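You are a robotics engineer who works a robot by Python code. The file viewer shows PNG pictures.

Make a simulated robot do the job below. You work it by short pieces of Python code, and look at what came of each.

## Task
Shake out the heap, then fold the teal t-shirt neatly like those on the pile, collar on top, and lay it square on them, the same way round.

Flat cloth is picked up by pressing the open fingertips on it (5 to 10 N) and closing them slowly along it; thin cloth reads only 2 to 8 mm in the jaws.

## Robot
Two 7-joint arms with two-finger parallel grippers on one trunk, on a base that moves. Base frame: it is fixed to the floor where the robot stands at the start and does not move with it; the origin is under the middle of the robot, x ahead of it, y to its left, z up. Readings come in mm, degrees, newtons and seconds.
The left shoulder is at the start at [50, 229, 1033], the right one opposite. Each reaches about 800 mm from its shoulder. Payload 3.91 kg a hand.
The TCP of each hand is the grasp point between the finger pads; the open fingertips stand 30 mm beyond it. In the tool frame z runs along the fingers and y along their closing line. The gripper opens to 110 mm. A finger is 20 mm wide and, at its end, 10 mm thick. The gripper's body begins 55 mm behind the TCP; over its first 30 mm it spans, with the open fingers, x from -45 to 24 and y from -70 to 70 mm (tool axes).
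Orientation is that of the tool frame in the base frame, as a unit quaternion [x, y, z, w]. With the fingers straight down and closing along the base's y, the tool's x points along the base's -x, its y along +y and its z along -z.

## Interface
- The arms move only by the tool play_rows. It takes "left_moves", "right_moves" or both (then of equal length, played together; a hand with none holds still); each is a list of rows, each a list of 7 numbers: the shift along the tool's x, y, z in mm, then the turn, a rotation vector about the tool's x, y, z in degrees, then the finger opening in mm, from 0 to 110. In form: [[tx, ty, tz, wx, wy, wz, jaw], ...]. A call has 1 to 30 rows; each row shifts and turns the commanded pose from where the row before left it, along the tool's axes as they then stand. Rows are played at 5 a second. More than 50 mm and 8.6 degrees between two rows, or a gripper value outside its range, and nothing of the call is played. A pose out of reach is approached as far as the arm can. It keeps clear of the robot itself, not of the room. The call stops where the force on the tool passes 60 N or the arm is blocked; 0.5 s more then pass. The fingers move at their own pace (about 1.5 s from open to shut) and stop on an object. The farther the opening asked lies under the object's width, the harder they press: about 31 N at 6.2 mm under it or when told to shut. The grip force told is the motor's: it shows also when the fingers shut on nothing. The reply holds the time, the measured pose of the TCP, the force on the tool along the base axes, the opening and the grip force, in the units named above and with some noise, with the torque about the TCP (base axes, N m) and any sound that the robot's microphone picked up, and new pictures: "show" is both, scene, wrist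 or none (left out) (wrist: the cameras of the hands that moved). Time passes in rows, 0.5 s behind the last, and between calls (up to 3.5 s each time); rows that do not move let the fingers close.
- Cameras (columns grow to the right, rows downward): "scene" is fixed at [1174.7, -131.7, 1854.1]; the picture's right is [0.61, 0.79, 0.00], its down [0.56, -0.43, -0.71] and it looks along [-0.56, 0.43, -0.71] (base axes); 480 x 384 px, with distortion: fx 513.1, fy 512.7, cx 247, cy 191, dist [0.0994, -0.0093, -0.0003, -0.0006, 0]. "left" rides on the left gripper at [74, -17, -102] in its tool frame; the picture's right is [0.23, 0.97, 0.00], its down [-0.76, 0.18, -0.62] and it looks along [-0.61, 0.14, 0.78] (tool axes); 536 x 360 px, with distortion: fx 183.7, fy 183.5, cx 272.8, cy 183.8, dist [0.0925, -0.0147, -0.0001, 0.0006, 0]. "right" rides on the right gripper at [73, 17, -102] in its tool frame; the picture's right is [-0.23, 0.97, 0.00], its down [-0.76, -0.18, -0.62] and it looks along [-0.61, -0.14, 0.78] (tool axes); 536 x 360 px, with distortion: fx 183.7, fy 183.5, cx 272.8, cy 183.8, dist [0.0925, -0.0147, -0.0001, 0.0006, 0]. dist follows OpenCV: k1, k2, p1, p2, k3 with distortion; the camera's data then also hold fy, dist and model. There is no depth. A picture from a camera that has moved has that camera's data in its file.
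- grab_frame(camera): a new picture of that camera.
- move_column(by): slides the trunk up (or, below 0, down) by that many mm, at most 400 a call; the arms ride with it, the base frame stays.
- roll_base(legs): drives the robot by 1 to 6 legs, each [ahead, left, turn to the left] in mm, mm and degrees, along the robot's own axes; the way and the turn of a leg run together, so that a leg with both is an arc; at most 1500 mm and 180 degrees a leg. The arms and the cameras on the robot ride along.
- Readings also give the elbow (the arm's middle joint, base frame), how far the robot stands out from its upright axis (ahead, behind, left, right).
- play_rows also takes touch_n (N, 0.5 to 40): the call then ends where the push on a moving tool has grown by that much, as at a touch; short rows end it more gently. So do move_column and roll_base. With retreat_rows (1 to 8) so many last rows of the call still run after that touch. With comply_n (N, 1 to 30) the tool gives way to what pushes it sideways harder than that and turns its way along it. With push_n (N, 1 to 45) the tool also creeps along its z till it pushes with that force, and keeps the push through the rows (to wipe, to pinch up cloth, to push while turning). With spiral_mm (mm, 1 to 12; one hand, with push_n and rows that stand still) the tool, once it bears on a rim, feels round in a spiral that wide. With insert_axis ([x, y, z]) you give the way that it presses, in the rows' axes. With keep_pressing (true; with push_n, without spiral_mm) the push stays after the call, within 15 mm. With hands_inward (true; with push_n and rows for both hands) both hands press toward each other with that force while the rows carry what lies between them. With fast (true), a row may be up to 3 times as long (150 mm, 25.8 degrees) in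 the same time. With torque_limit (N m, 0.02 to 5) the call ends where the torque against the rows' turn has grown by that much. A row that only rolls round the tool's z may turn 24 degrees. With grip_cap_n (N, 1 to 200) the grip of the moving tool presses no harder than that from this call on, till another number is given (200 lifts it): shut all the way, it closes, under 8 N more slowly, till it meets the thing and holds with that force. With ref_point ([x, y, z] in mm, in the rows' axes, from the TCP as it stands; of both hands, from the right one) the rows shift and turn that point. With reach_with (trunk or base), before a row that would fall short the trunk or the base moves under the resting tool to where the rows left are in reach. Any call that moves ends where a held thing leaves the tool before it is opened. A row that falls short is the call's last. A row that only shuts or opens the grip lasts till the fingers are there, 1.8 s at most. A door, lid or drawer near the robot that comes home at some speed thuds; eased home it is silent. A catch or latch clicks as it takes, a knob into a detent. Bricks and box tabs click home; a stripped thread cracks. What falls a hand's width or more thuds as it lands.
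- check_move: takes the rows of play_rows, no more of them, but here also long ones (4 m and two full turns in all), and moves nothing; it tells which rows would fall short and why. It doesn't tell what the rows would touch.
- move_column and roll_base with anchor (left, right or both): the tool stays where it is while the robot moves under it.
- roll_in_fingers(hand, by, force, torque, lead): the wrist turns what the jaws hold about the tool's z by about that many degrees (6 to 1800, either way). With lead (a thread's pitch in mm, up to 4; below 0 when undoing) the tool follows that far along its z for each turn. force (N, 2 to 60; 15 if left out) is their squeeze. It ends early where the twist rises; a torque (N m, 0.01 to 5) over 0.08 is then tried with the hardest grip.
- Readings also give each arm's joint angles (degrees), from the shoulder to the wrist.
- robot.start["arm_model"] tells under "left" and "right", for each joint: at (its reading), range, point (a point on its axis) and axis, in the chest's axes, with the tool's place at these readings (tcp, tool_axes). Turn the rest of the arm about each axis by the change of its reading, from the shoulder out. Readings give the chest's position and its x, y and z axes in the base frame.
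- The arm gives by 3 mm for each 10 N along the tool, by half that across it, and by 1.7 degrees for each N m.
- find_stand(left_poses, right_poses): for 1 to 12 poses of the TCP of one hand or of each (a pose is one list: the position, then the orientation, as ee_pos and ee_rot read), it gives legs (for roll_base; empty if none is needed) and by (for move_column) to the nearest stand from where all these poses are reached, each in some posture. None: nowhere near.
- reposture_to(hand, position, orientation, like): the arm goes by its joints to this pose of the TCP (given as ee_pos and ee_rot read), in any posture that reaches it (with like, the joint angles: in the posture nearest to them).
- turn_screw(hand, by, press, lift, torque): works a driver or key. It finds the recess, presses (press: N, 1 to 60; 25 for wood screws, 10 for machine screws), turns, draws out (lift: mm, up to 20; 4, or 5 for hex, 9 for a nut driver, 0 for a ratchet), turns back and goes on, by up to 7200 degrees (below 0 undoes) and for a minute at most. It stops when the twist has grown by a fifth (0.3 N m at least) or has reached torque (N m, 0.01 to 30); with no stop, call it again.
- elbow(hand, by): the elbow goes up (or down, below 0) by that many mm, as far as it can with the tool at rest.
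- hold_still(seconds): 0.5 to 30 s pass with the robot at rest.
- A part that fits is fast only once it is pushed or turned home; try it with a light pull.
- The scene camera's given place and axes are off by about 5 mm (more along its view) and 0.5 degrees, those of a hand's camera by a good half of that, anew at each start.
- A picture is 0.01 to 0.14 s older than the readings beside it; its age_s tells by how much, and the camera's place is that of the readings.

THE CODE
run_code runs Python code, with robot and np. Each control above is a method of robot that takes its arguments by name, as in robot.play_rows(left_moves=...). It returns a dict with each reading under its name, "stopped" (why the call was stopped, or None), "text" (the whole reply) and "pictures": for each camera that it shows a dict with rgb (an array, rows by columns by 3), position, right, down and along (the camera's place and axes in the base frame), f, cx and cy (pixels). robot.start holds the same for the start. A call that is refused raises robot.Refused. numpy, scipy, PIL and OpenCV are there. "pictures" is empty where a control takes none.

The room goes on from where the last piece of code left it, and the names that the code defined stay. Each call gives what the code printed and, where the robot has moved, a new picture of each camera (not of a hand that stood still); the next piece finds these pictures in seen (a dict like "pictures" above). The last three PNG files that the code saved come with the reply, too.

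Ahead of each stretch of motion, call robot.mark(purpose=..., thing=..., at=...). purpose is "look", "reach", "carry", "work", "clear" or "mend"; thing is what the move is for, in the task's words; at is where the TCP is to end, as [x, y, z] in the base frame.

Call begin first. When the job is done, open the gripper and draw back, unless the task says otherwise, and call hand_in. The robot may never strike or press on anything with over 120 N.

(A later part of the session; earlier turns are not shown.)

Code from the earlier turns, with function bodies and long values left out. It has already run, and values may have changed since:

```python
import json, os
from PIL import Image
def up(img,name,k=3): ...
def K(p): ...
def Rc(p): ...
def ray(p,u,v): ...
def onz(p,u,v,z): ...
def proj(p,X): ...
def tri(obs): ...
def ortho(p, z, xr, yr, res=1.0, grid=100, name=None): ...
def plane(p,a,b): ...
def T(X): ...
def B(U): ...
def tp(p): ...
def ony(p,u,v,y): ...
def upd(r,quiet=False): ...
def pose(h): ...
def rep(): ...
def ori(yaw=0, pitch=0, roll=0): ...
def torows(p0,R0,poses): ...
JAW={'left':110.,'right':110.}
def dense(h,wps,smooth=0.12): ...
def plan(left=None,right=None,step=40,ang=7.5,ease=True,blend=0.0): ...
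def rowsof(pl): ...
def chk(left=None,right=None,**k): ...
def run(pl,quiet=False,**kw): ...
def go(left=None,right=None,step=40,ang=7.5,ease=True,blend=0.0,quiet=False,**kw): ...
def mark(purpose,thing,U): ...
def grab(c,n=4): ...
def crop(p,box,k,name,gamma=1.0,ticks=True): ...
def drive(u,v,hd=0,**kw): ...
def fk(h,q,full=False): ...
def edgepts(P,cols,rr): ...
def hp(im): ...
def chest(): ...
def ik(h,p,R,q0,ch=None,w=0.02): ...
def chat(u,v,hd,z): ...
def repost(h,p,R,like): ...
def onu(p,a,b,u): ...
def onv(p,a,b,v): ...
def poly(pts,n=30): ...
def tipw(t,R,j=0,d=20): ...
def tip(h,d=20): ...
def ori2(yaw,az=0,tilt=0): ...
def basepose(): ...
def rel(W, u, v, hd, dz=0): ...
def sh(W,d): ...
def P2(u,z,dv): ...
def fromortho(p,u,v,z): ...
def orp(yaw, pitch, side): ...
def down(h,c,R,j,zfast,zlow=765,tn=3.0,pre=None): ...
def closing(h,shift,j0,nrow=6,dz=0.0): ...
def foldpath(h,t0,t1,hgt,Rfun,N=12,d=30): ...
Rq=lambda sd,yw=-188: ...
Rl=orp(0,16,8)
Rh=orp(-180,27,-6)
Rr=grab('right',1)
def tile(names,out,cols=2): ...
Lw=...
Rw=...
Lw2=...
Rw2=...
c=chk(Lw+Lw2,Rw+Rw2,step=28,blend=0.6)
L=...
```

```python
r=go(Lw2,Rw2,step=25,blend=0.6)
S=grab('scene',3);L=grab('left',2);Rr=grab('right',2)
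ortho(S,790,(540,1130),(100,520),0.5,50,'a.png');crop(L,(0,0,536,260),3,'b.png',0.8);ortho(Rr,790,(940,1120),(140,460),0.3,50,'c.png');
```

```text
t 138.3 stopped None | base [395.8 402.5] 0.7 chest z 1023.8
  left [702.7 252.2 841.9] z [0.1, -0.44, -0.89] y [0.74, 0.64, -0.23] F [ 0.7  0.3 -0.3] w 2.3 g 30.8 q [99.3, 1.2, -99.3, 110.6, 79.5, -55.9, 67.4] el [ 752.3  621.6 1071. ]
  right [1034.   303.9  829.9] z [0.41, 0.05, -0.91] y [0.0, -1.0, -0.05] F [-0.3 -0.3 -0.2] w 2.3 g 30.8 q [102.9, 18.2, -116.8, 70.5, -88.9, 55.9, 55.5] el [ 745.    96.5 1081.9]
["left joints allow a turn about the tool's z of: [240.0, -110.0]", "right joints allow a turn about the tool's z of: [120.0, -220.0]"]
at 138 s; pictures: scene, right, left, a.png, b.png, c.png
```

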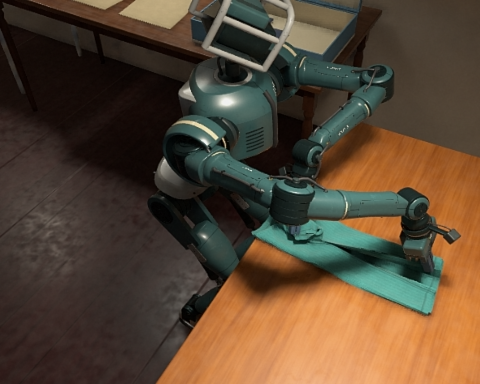

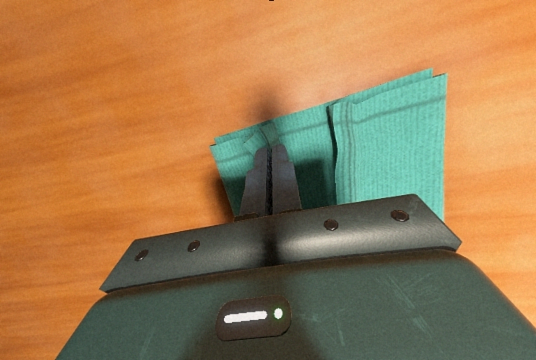

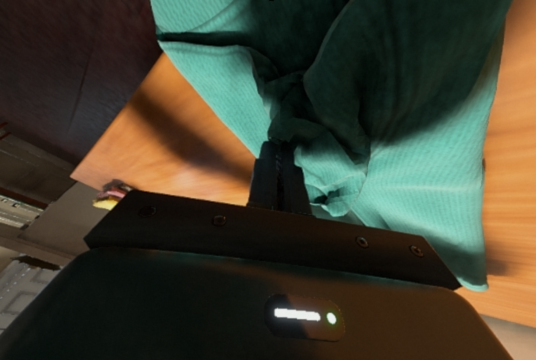

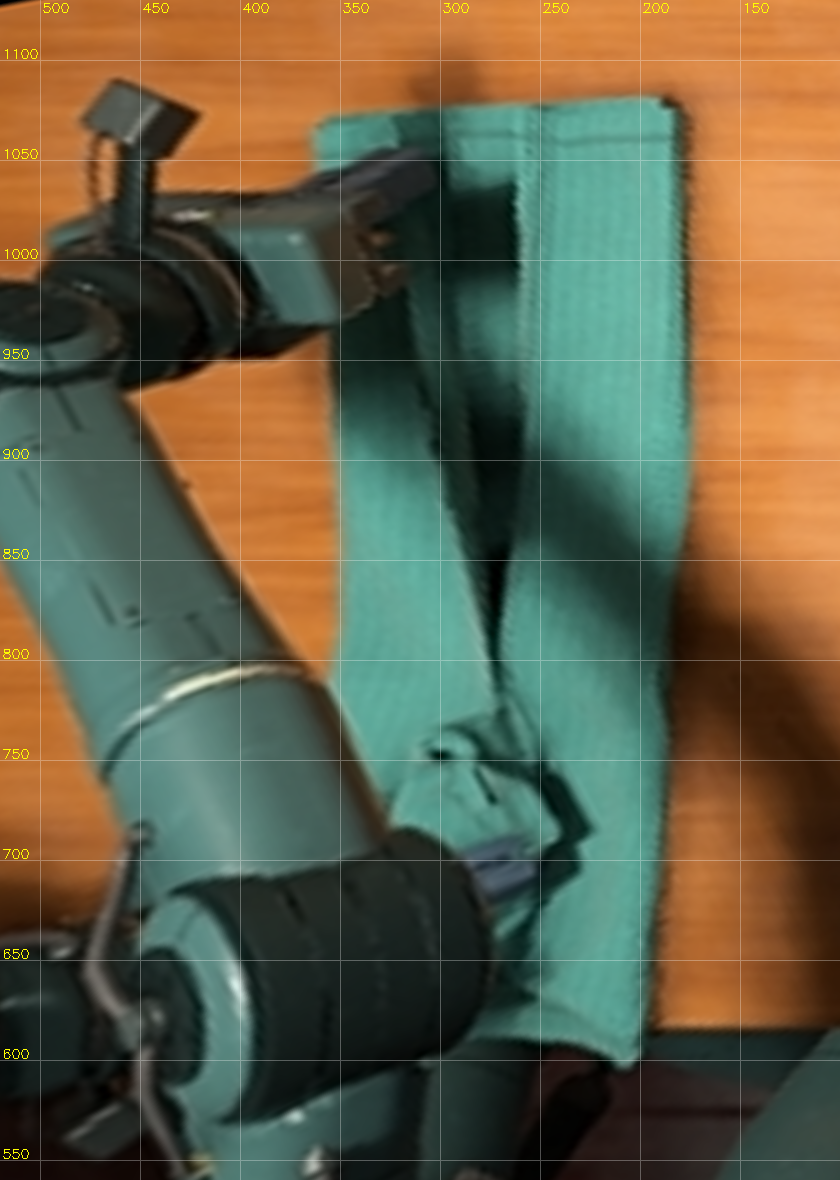

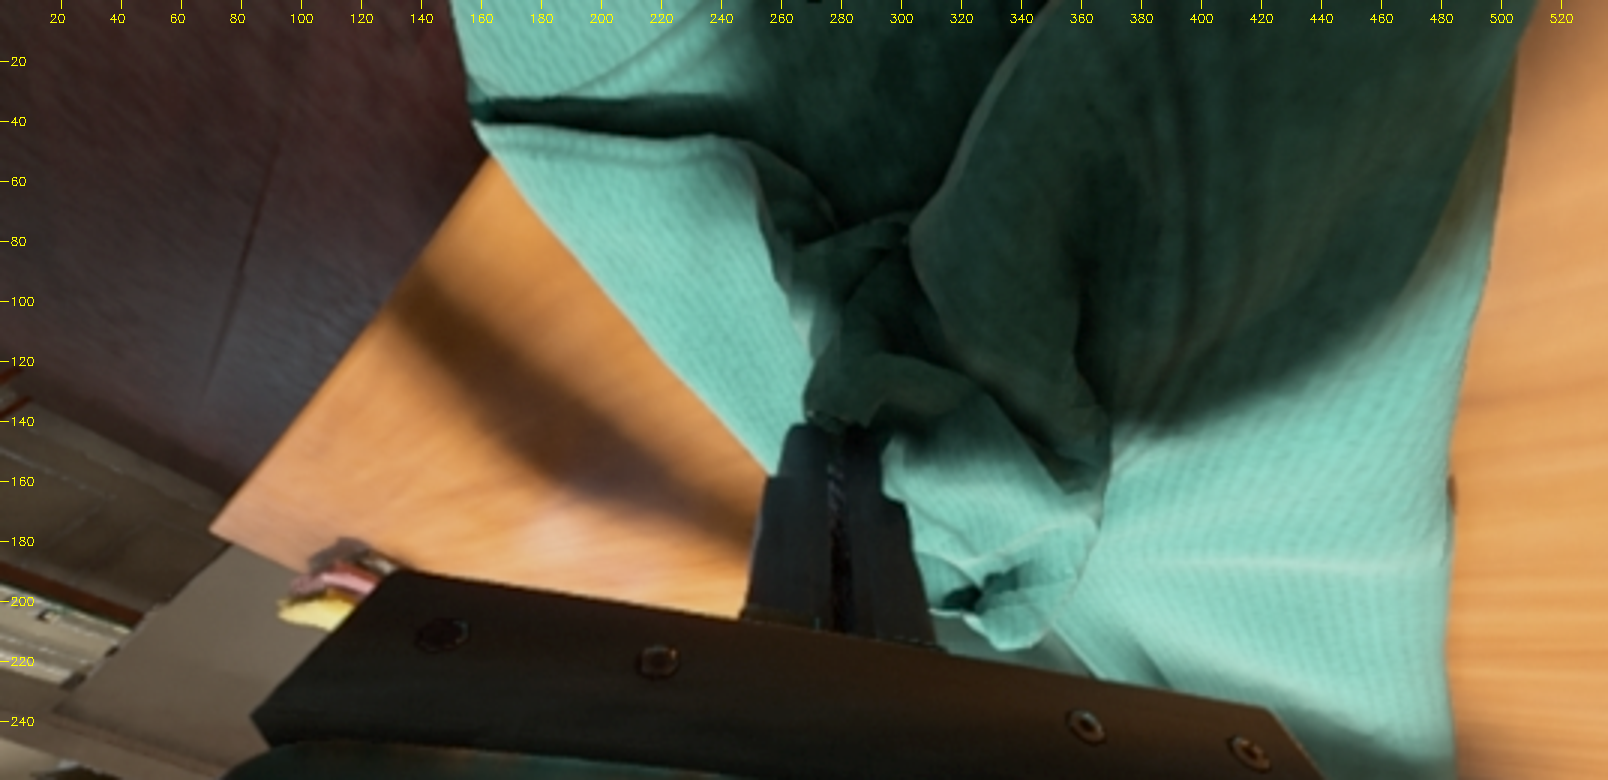

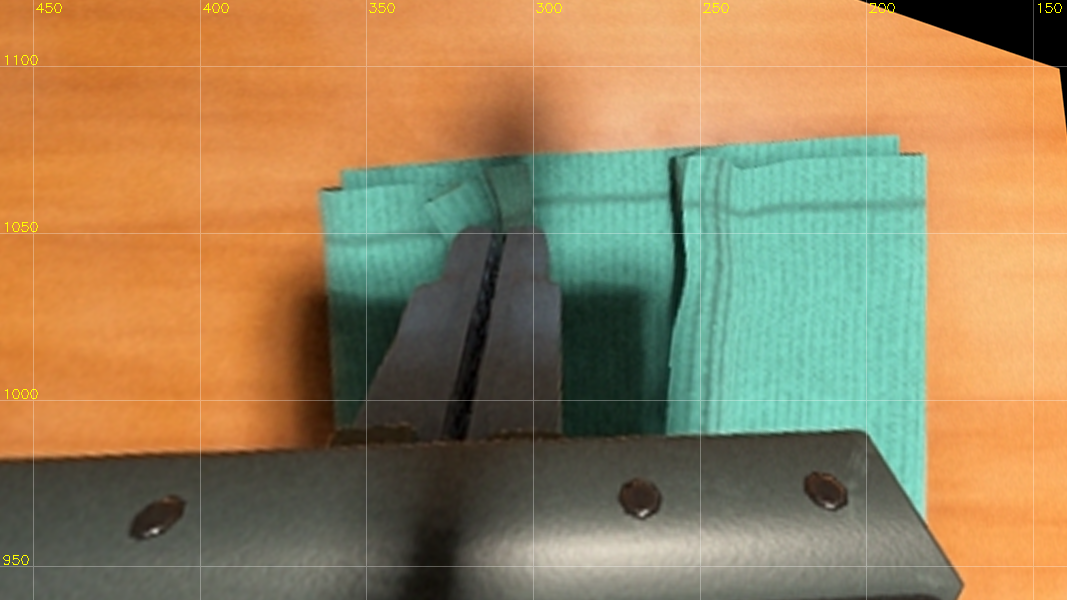

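```python
PS11=S;PL11=L;PR11=Rr
ortho(L,793,(570,900),(150,430),0.3,50,'a.png');
```

```text
at 138 s; pictures: a.png
```

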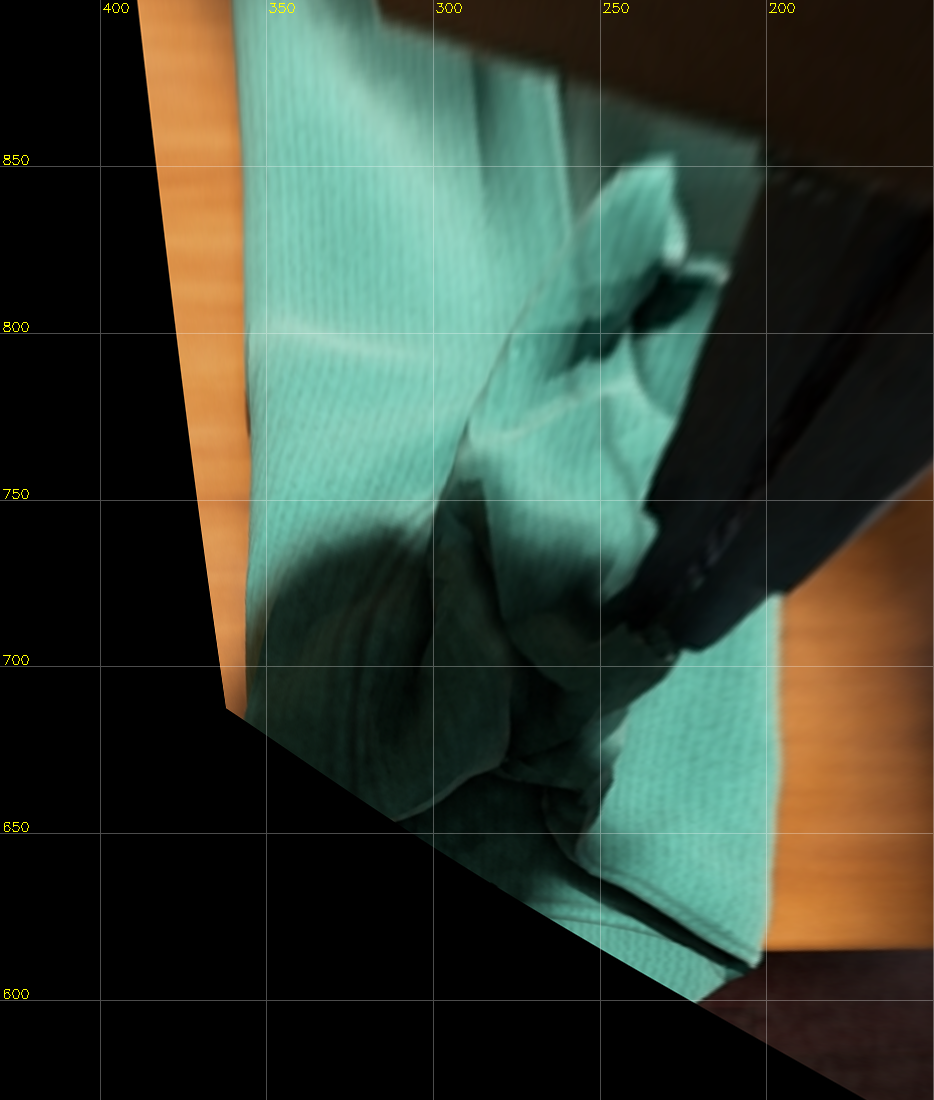

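```python
Lw=[tipw([708,310,870],orp(-35,8,-18),0,30),tipw([710,410,885],orp(-10,10,-5),0,30),tipw([710,485,850],orp(15,10,0),0,30),tipw([708,518,806],orp(30,10,0),0,30)]
Rw=[tipw([1046,335,826],orp(-180,25,1),0,30),tipw([1046,380,834],orp(-180,26,-2),0,30),tipw([1046,412,822],orp(-180,27,-4),0,30),tipw([1046,426,805],orp(-180,27,-5),0,30)]
c=chk(Lw,Rw,step=32,blend=0.6)
if 'every row' in c['text']:
    mark('mend','teal t-shirt left sleeve',Lw[-1][0])
    r=go(Lw,Rw,step=32,blend=0.6)
    S=grab('scene',3);L=grab('left',2)
    ortho(S,787,(540,1130),(100,620),0.5,50,'a.png');crop(L,(60,0,440,230),4,'b.png',0.7);ortho(L,790,(600,900),(300,580),0.3,50,'c.png')
```

```text
every row is in reach
t 141.5 stopped None | base [395.8 402.5] 0.7 chest z 1022.8
  left [702.8 518.3 835.6] z [0.17, 0.0, -0.98] y [-0.49, 0.87, -0.09] F [ 0.2 -1.   0.2] w 2.3 g 31.2 q [110.2, 37.1, -109.4, 138.9, 85.3, -75.3, 130.7] el [ 688.8  806.2 1106.1]
  right [1032.   429.2  831.5] z [0.45, -0.07, -0.89] y [-0.0, -1.0, 0.08] F [-0.4 -0.   0.3] w 2.3 g 30.8 q [100.4, -5.1, -117.0, 52.7, -90.7, 63.6, 60.9] el [ 752.6  222.1 1069.1]
["left joints allow a turn about the tool's z of: [300.0, -40.0]", "right joints allow a turn about the tool's z of: [110.0, -230.0]"]
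at 142 s; pictures: scene, right, left, a.png, b.png, c.png
```

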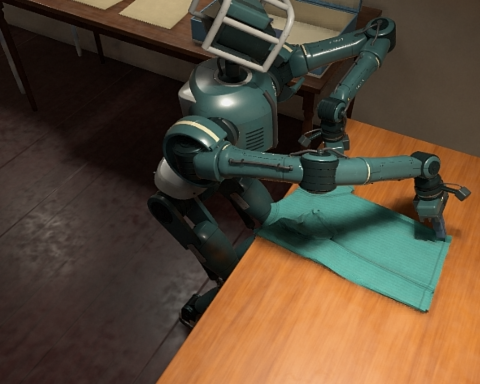

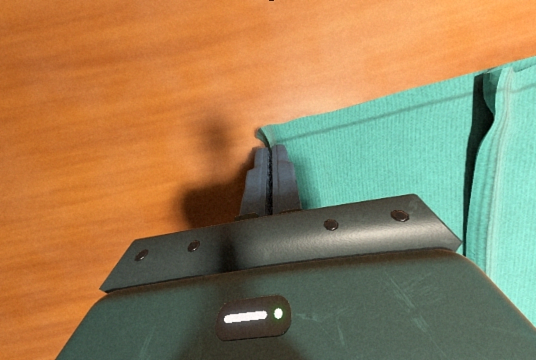

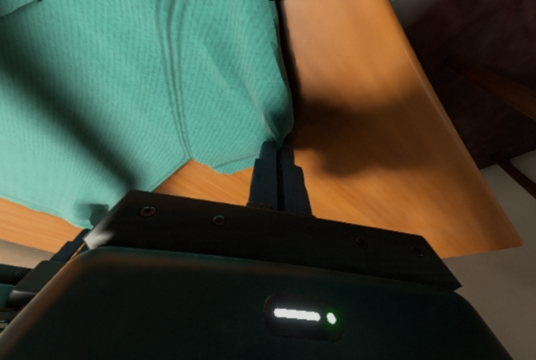

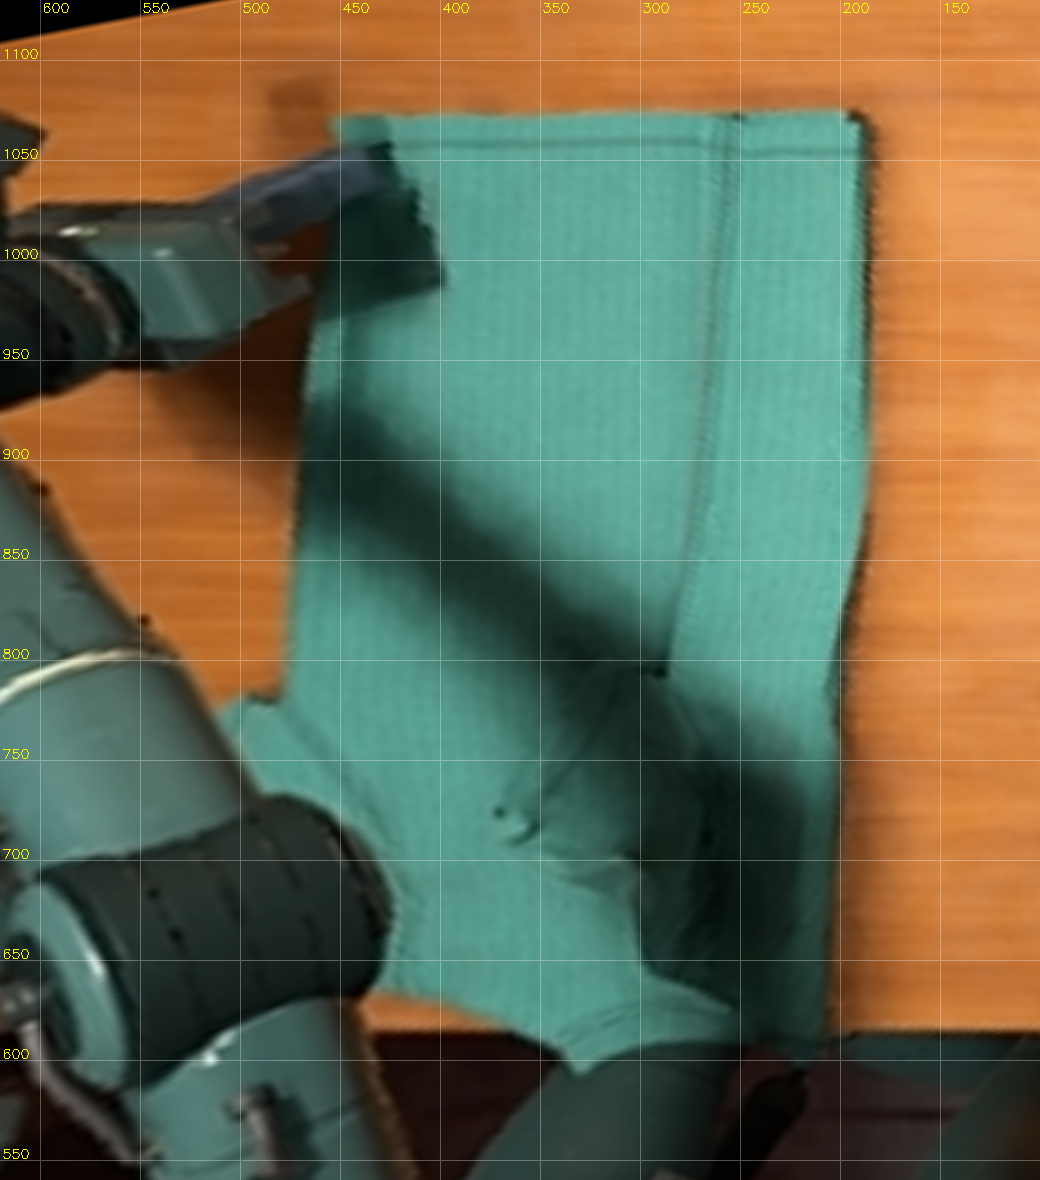

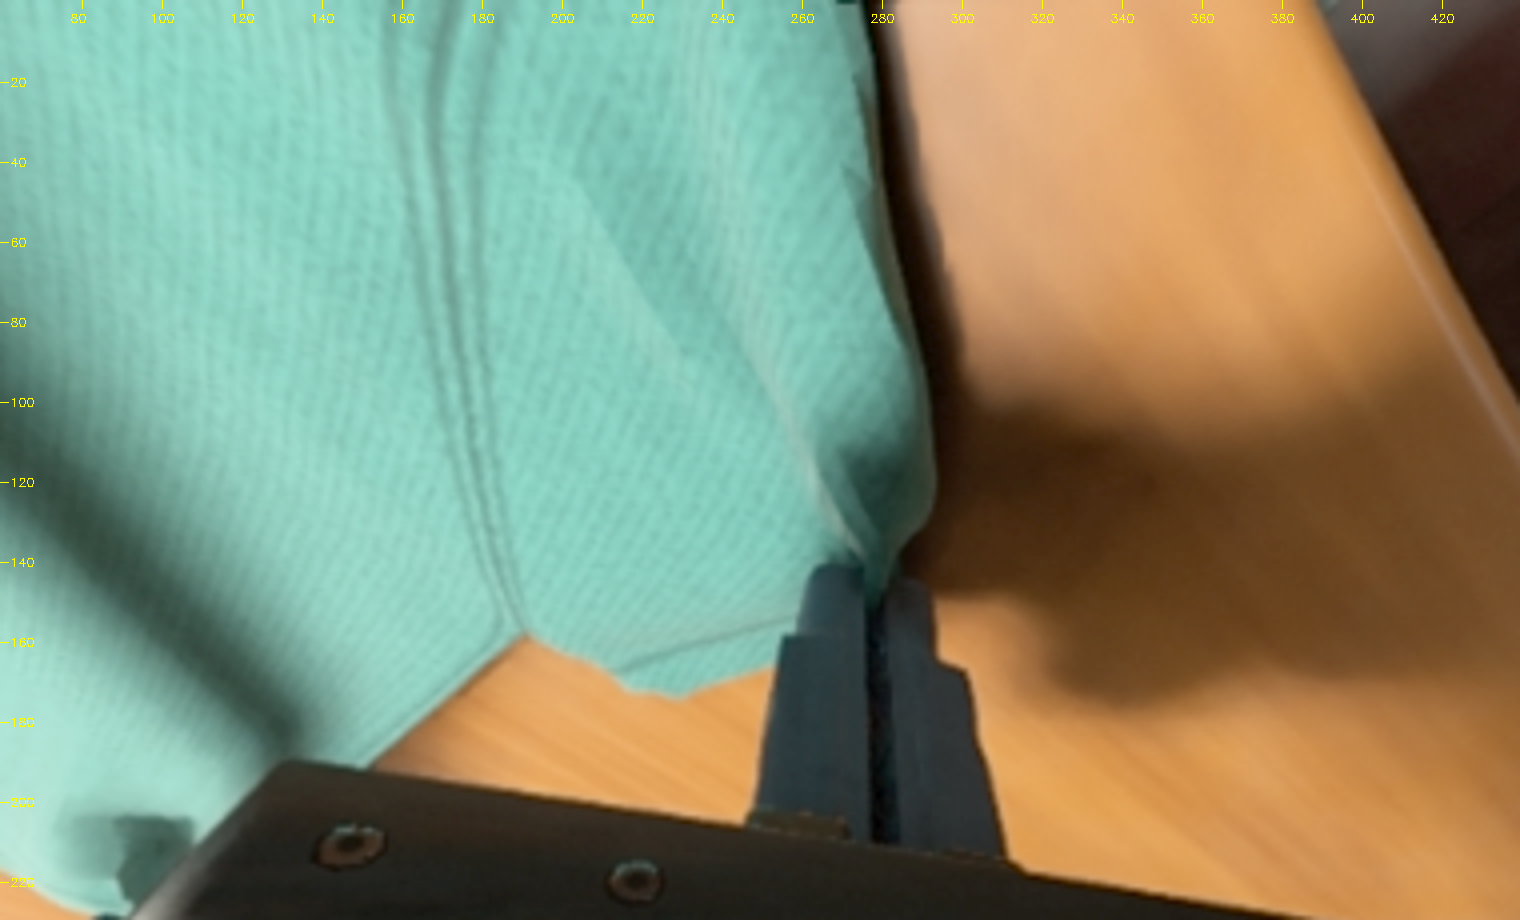

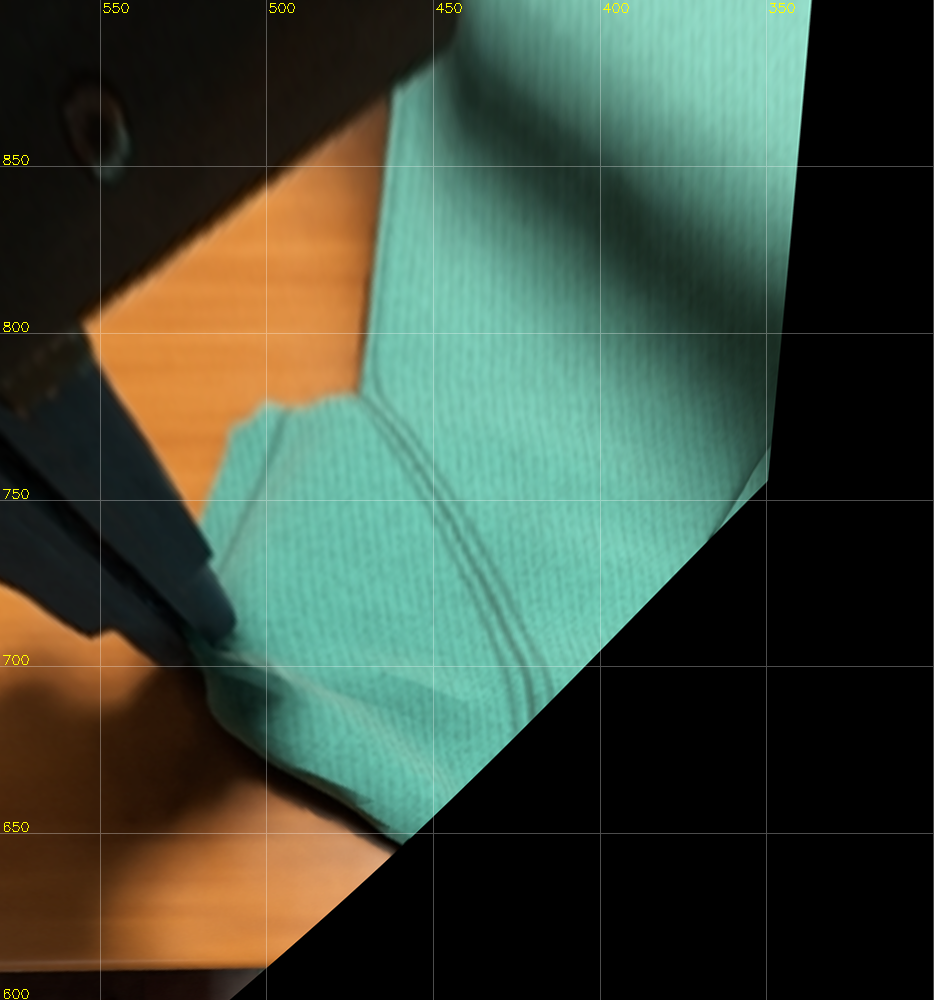

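```python
Lw=[tipw([708,480,838],orp(20,10,0),0,30),tipw([708,410,858],orp(5,10,-5),0,30),tipw([708,340,855],orp(-10,9,-12),0,30),tipw([708,295,840],orp(-20,8,-18),0,30),tipw([708,276,818],orp(-25,8,-20),0,30)]
Rw=[tipw([1046,415,814],orp(-180,27,-4),0,30),tipw([1046,386,825],orp(-180,26,-2),0,30),tipw([1046,356,825],orp(-180,25,0),0,30),tipw([1046,336,816],orp(-180,24,2),0,30),tipw([1046,328,802],orp(-180,24,3),0,30)]
c=chk(Lw,Rw,step=26,blend=0.6)
if 'every row' in c['text']:
    mark('work','fold the teal t-shirt',Lw[-1][0])
    r=go(Lw,Rw,step=26,blend=0.6)
    S=grab('scene',3);L=grab('left',2);Rr=grab('right',2)
    ortho(S,790,(540,1130),(100,520),0.5,50,'a.png');ortho(L,793,(570,900),(150,450),0.3,50,'b.png');ortho(Rr,790,(940,1120),(140,460),0.3,50,'c.png')
```

```text
every row is in reach
t 144.5 stopped None | base [395.8 402.5] 0.7 chest z 1022.6
  left [703.9 286.2 846.4] z [0.14, -0.34, -0.93] y [0.42, 0.87, -0.25] F [0.4 0.2 0. ] w 2.3 g 30.7 q [103.1, 3.7, -99.8, 114.3, 82.6, -60.9, 90.4] el [ 748.6  635.4 1089.9]
  right [1034.5  326.9  830. ] z [0.41, 0.04, -0.91] y [0.0, -1.0, -0.05] F [-0.6  0.1 -0.5] w 2.3 g 30.9 q [102.8, 14.6, -116.9, 68.0, -88.0, 56.7, 56.7] el [ 749.1  116.4 1081.2]
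["left joints allow a turn about the tool's z of: [260.0, -80.0]", "right joints allow a turn about the tool's z of: [120.0, -220.0]"]
at 145 s; pictures: scene, right, left, a.png, b.png, c.png
```

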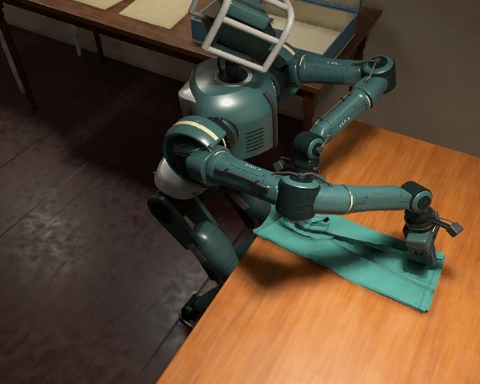

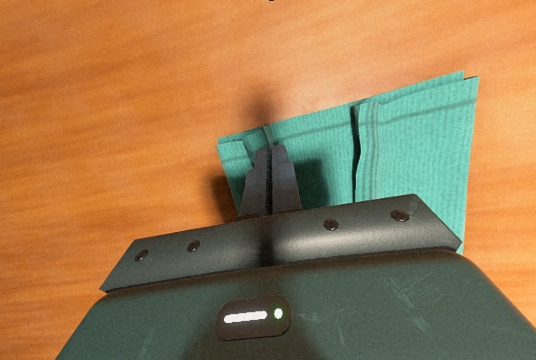

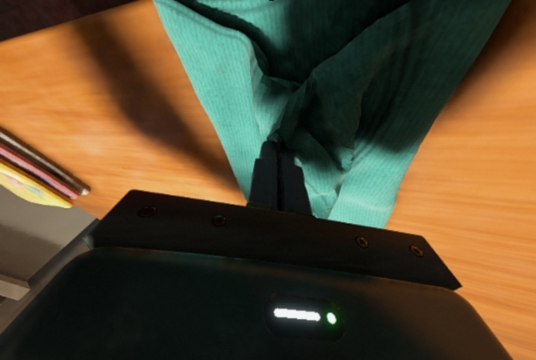

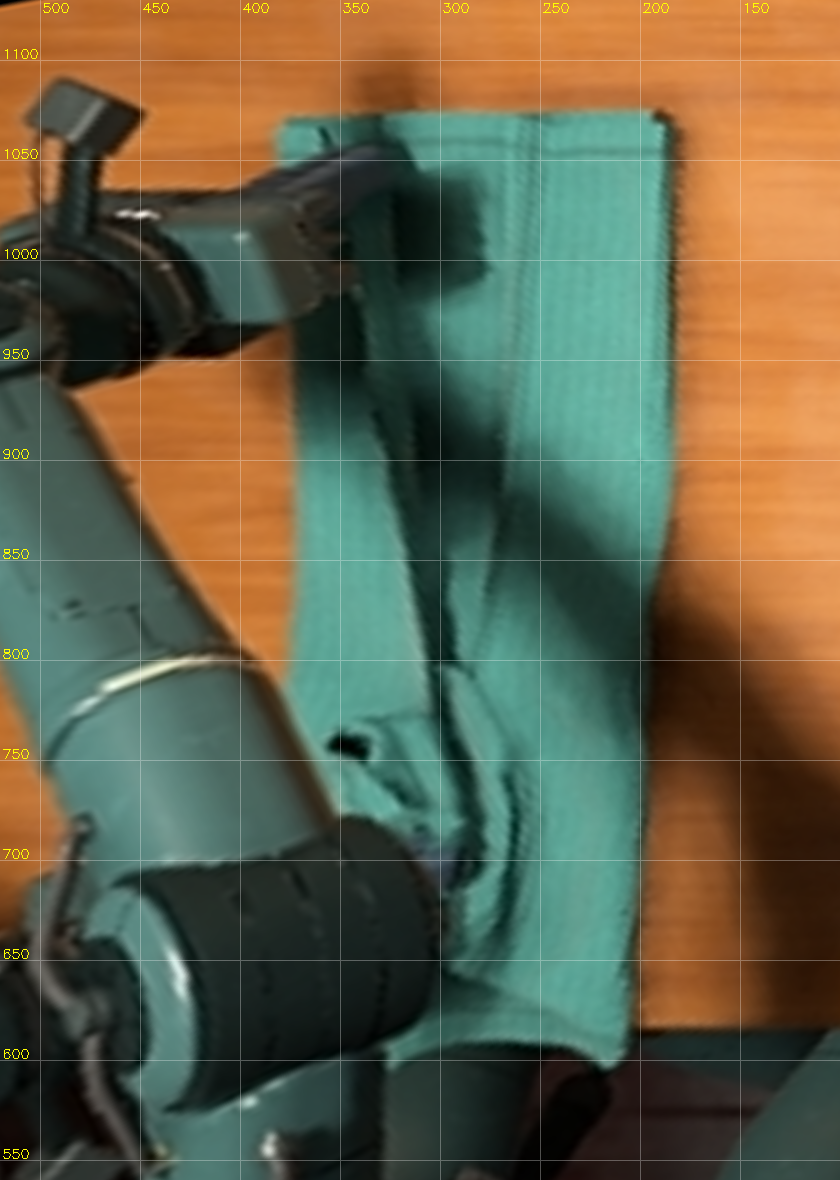

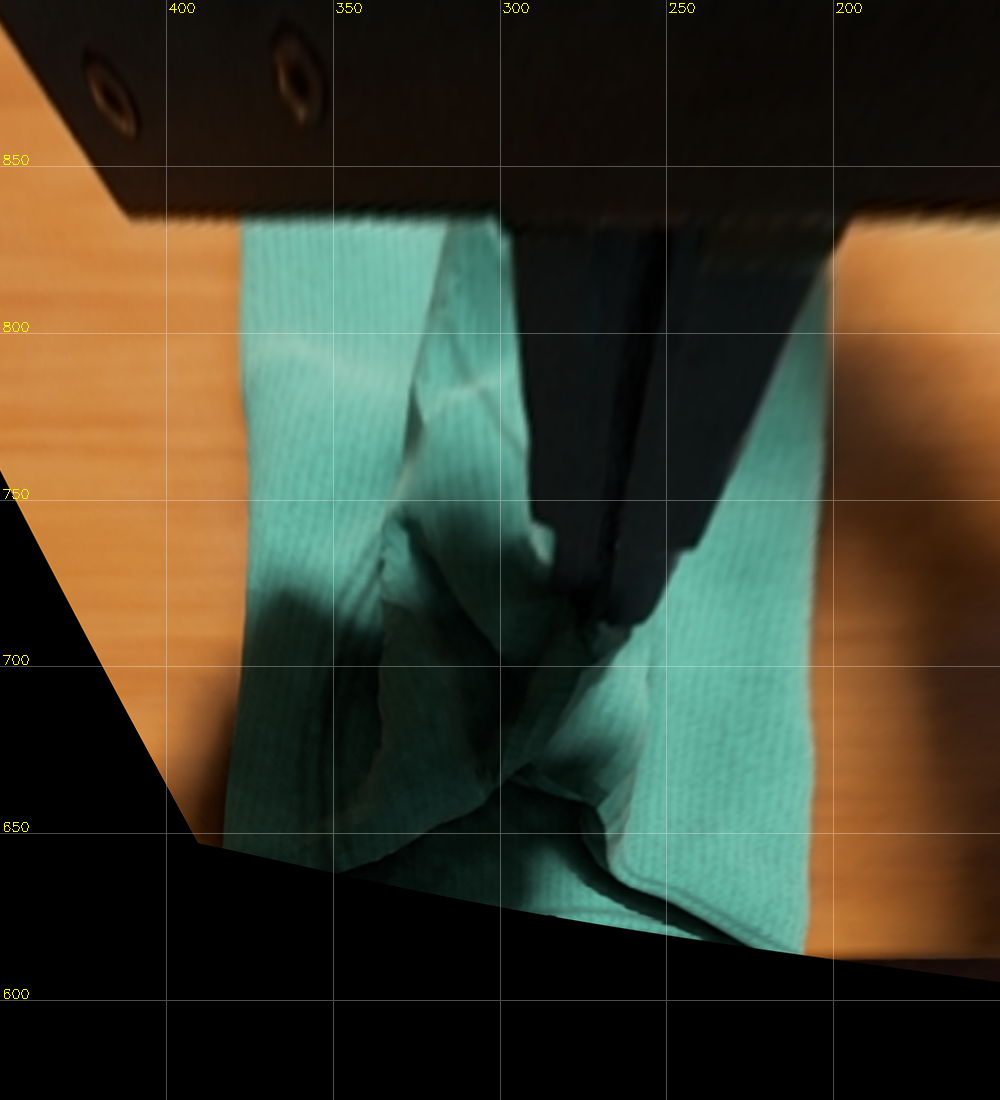

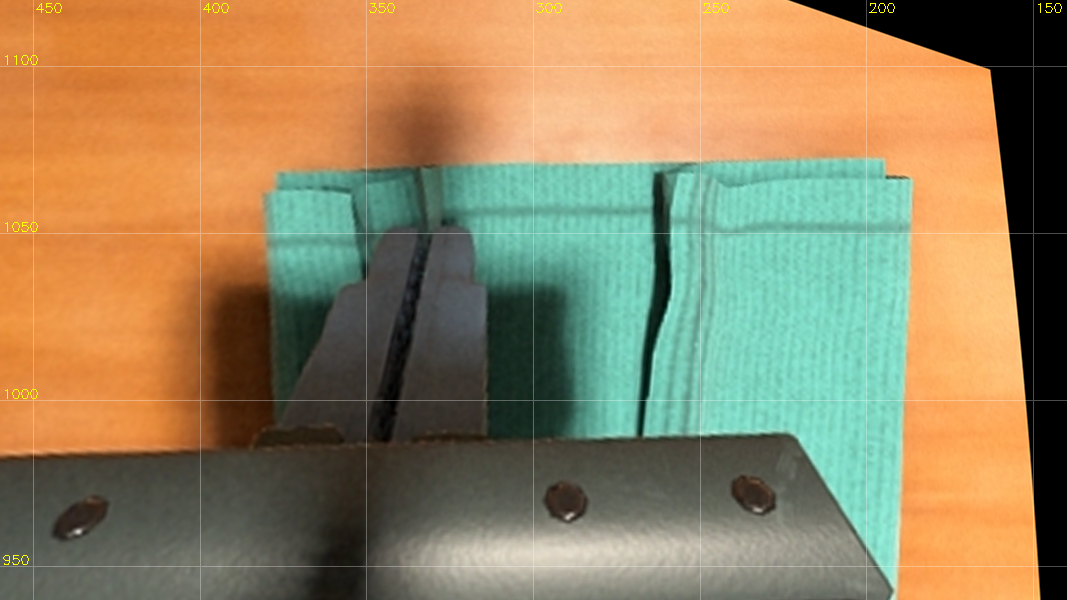

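```python
r=go([tipw([706,254,812],orp(-30,8,-18),0,30)],[tipw([1046,319,800],orp(-180,24,3),0,30)],step=12,quiet=True)
mark('clear','teal t-shirt',[760,330,930])
r=upd(robot.play_rows(left_moves=[[0,0,0,0,0,0,18]],right_moves=[[0,0,0,0,0,0,18]]),True);JAW['left']=JAW['right']=18
Lw=[tipw([704,232,814],orp(-30,8,-18),18,30),tipw([706,225,850],orp(-25,8,-18),22,30),tipw([760,350,910],orp(0,10,-10),30,30)]
Rw=[tipw([1046,298,801],orp(-180,24,3),18,30),tipw([1046,280,835],orp(-180,24,3),22,30),tipw([1040,200,885],orp(-140,22,5),36,30)]
c=chk(Lw,Rw,step=35,blend=0.5)
r=go(Lw,Rw,step=35,blend=0.5)
S=grab('scene',3);Rr=grab('right',3);L=grab('left',3)
ortho(L,797,(570,900),(150,450),0.3,50,'a.png');ortho(S,790,(540,1130),(100,520),0.5,50,'b.png');crop(L,(60,0,440,230),4,'c.png',0.8)
```

```text
every row is in reach
t 148.5 stopped None | base [395.8 402.5] 0.7 chest z 1022.6
  left [755.5 355.9 939.2] z [0.17, -0.18, -0.97] y [0.0, 0.98, -0.18] F [-0.4 -0.2  0.1] w 30.4 g 0.1 q [112.0, 13.9, -91.7, 110.1, 100.3, -77.0, 97.0] el [ 728.9  689.8 1136.1]
  right [1028.2  196.9  913.2] z [0.38, 0.08, -0.92] y [0.6, -0.78, 0.18] F [-0.1 -0.3 -0.3] w 36.3 g 0.0 q [109.9, 34.1, -111.5, 74.1, -81.5, 64.6, 0.0] el [ 704.7   18.2 1107.1]
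["left joints allow a turn about the tool's z of: [270.0, -110.0]", "right joints allow a turn about the tool's z of: [170.0, -170.0]"]
at 149 s; pictures: scene, right, left, a.png, b.png, c.png
```

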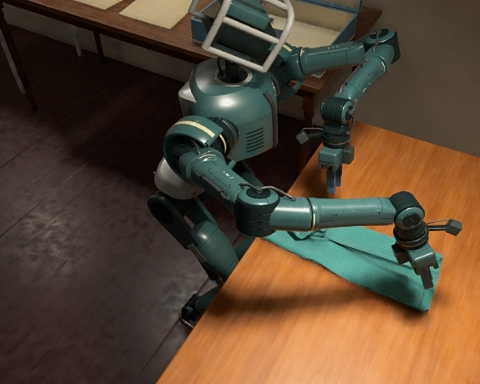

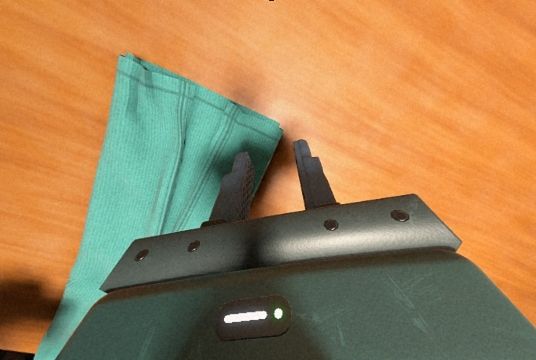

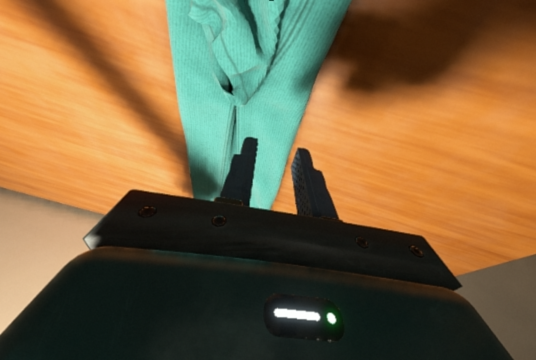

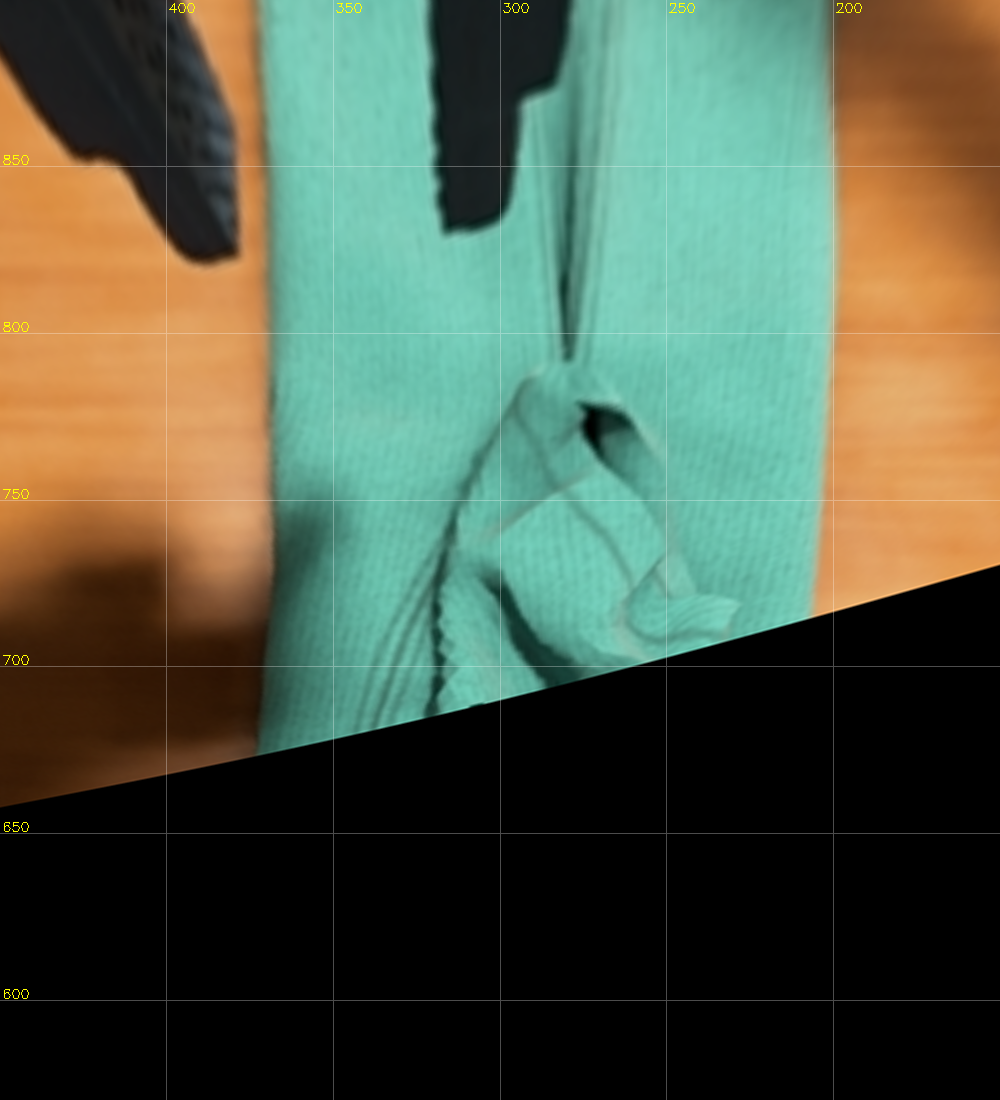

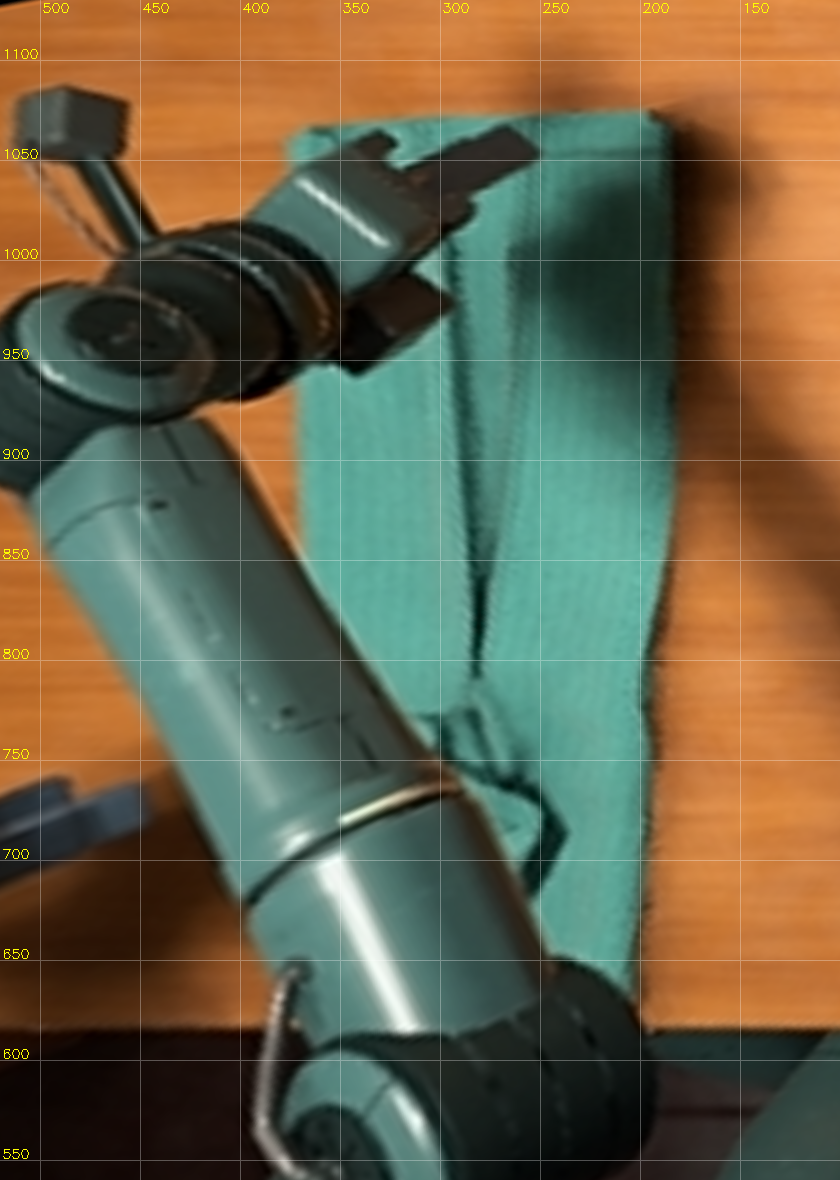

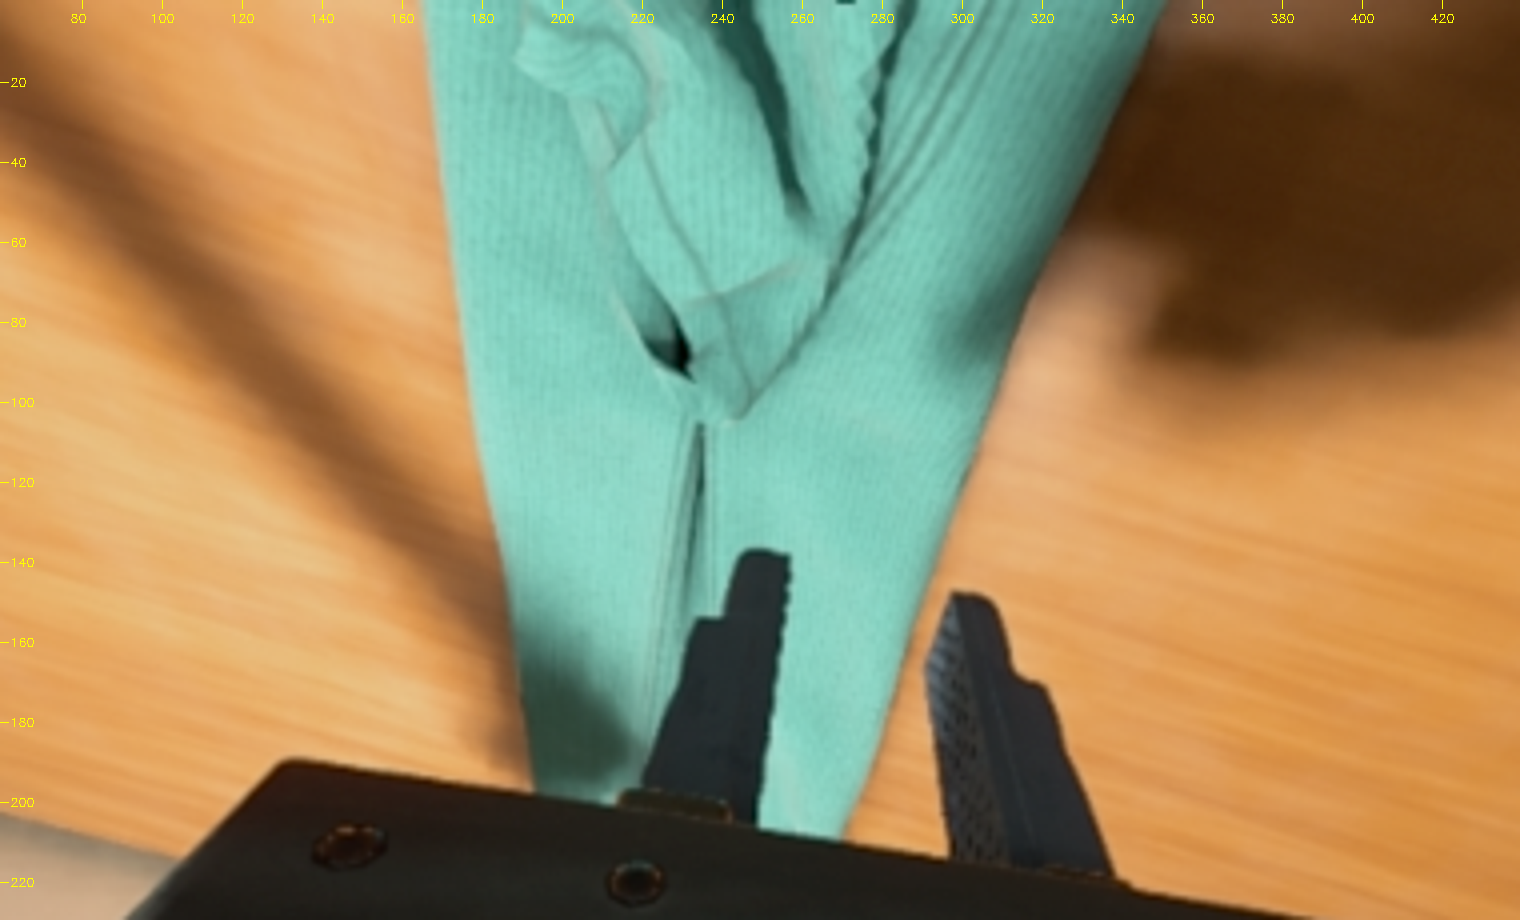

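```python
PS12=S;PL12=L;PR12=Rr
crop(S,(285,205,355,265),16,'a.png',1.2)
for z in (800,815,830): print(z,[np.round(proj(S,onz(L,*q,z))[0],1).tolist() for q in [(189,16),(232,95),(232,75),(246,104),(275,25),(214,78)]])
print(np.array([onz(L,*q,815) for q in [(189,16),(232,95),(232,75),(246,104),(275,25),(214,78)]]))
crop(Rr,(0,150,200,360),5,'b.png',1.2)
```

```text
800 [[296.1, 240.0], [323.7, 236.6], [315.8, 233.8], [328.2, 232.6], [303.4, 217.1], [316.1, 240.7]]
815 [[296.6, 233.8], [322.4, 230.6], [315.0, 228.0], [326.7, 226.9], [303.4, 212.5], [315.3, 234.4]]
830 [[297.1, 227.5], [321.2, 224.6], [314.3, 222.2], [325.1, 221.1], [303.4, 207.8], [314.5, 228.1]]
[[715.5 238.8 815. ]
 [771.  281.6 815. ]
 [750.2 280.6 815. ]
 [775.8 299.2 815. ]
 [700.1 317.5 815. ]
 [759.6 260.4 815. ]]
at 149 s; pictures: a.png, b.png
```

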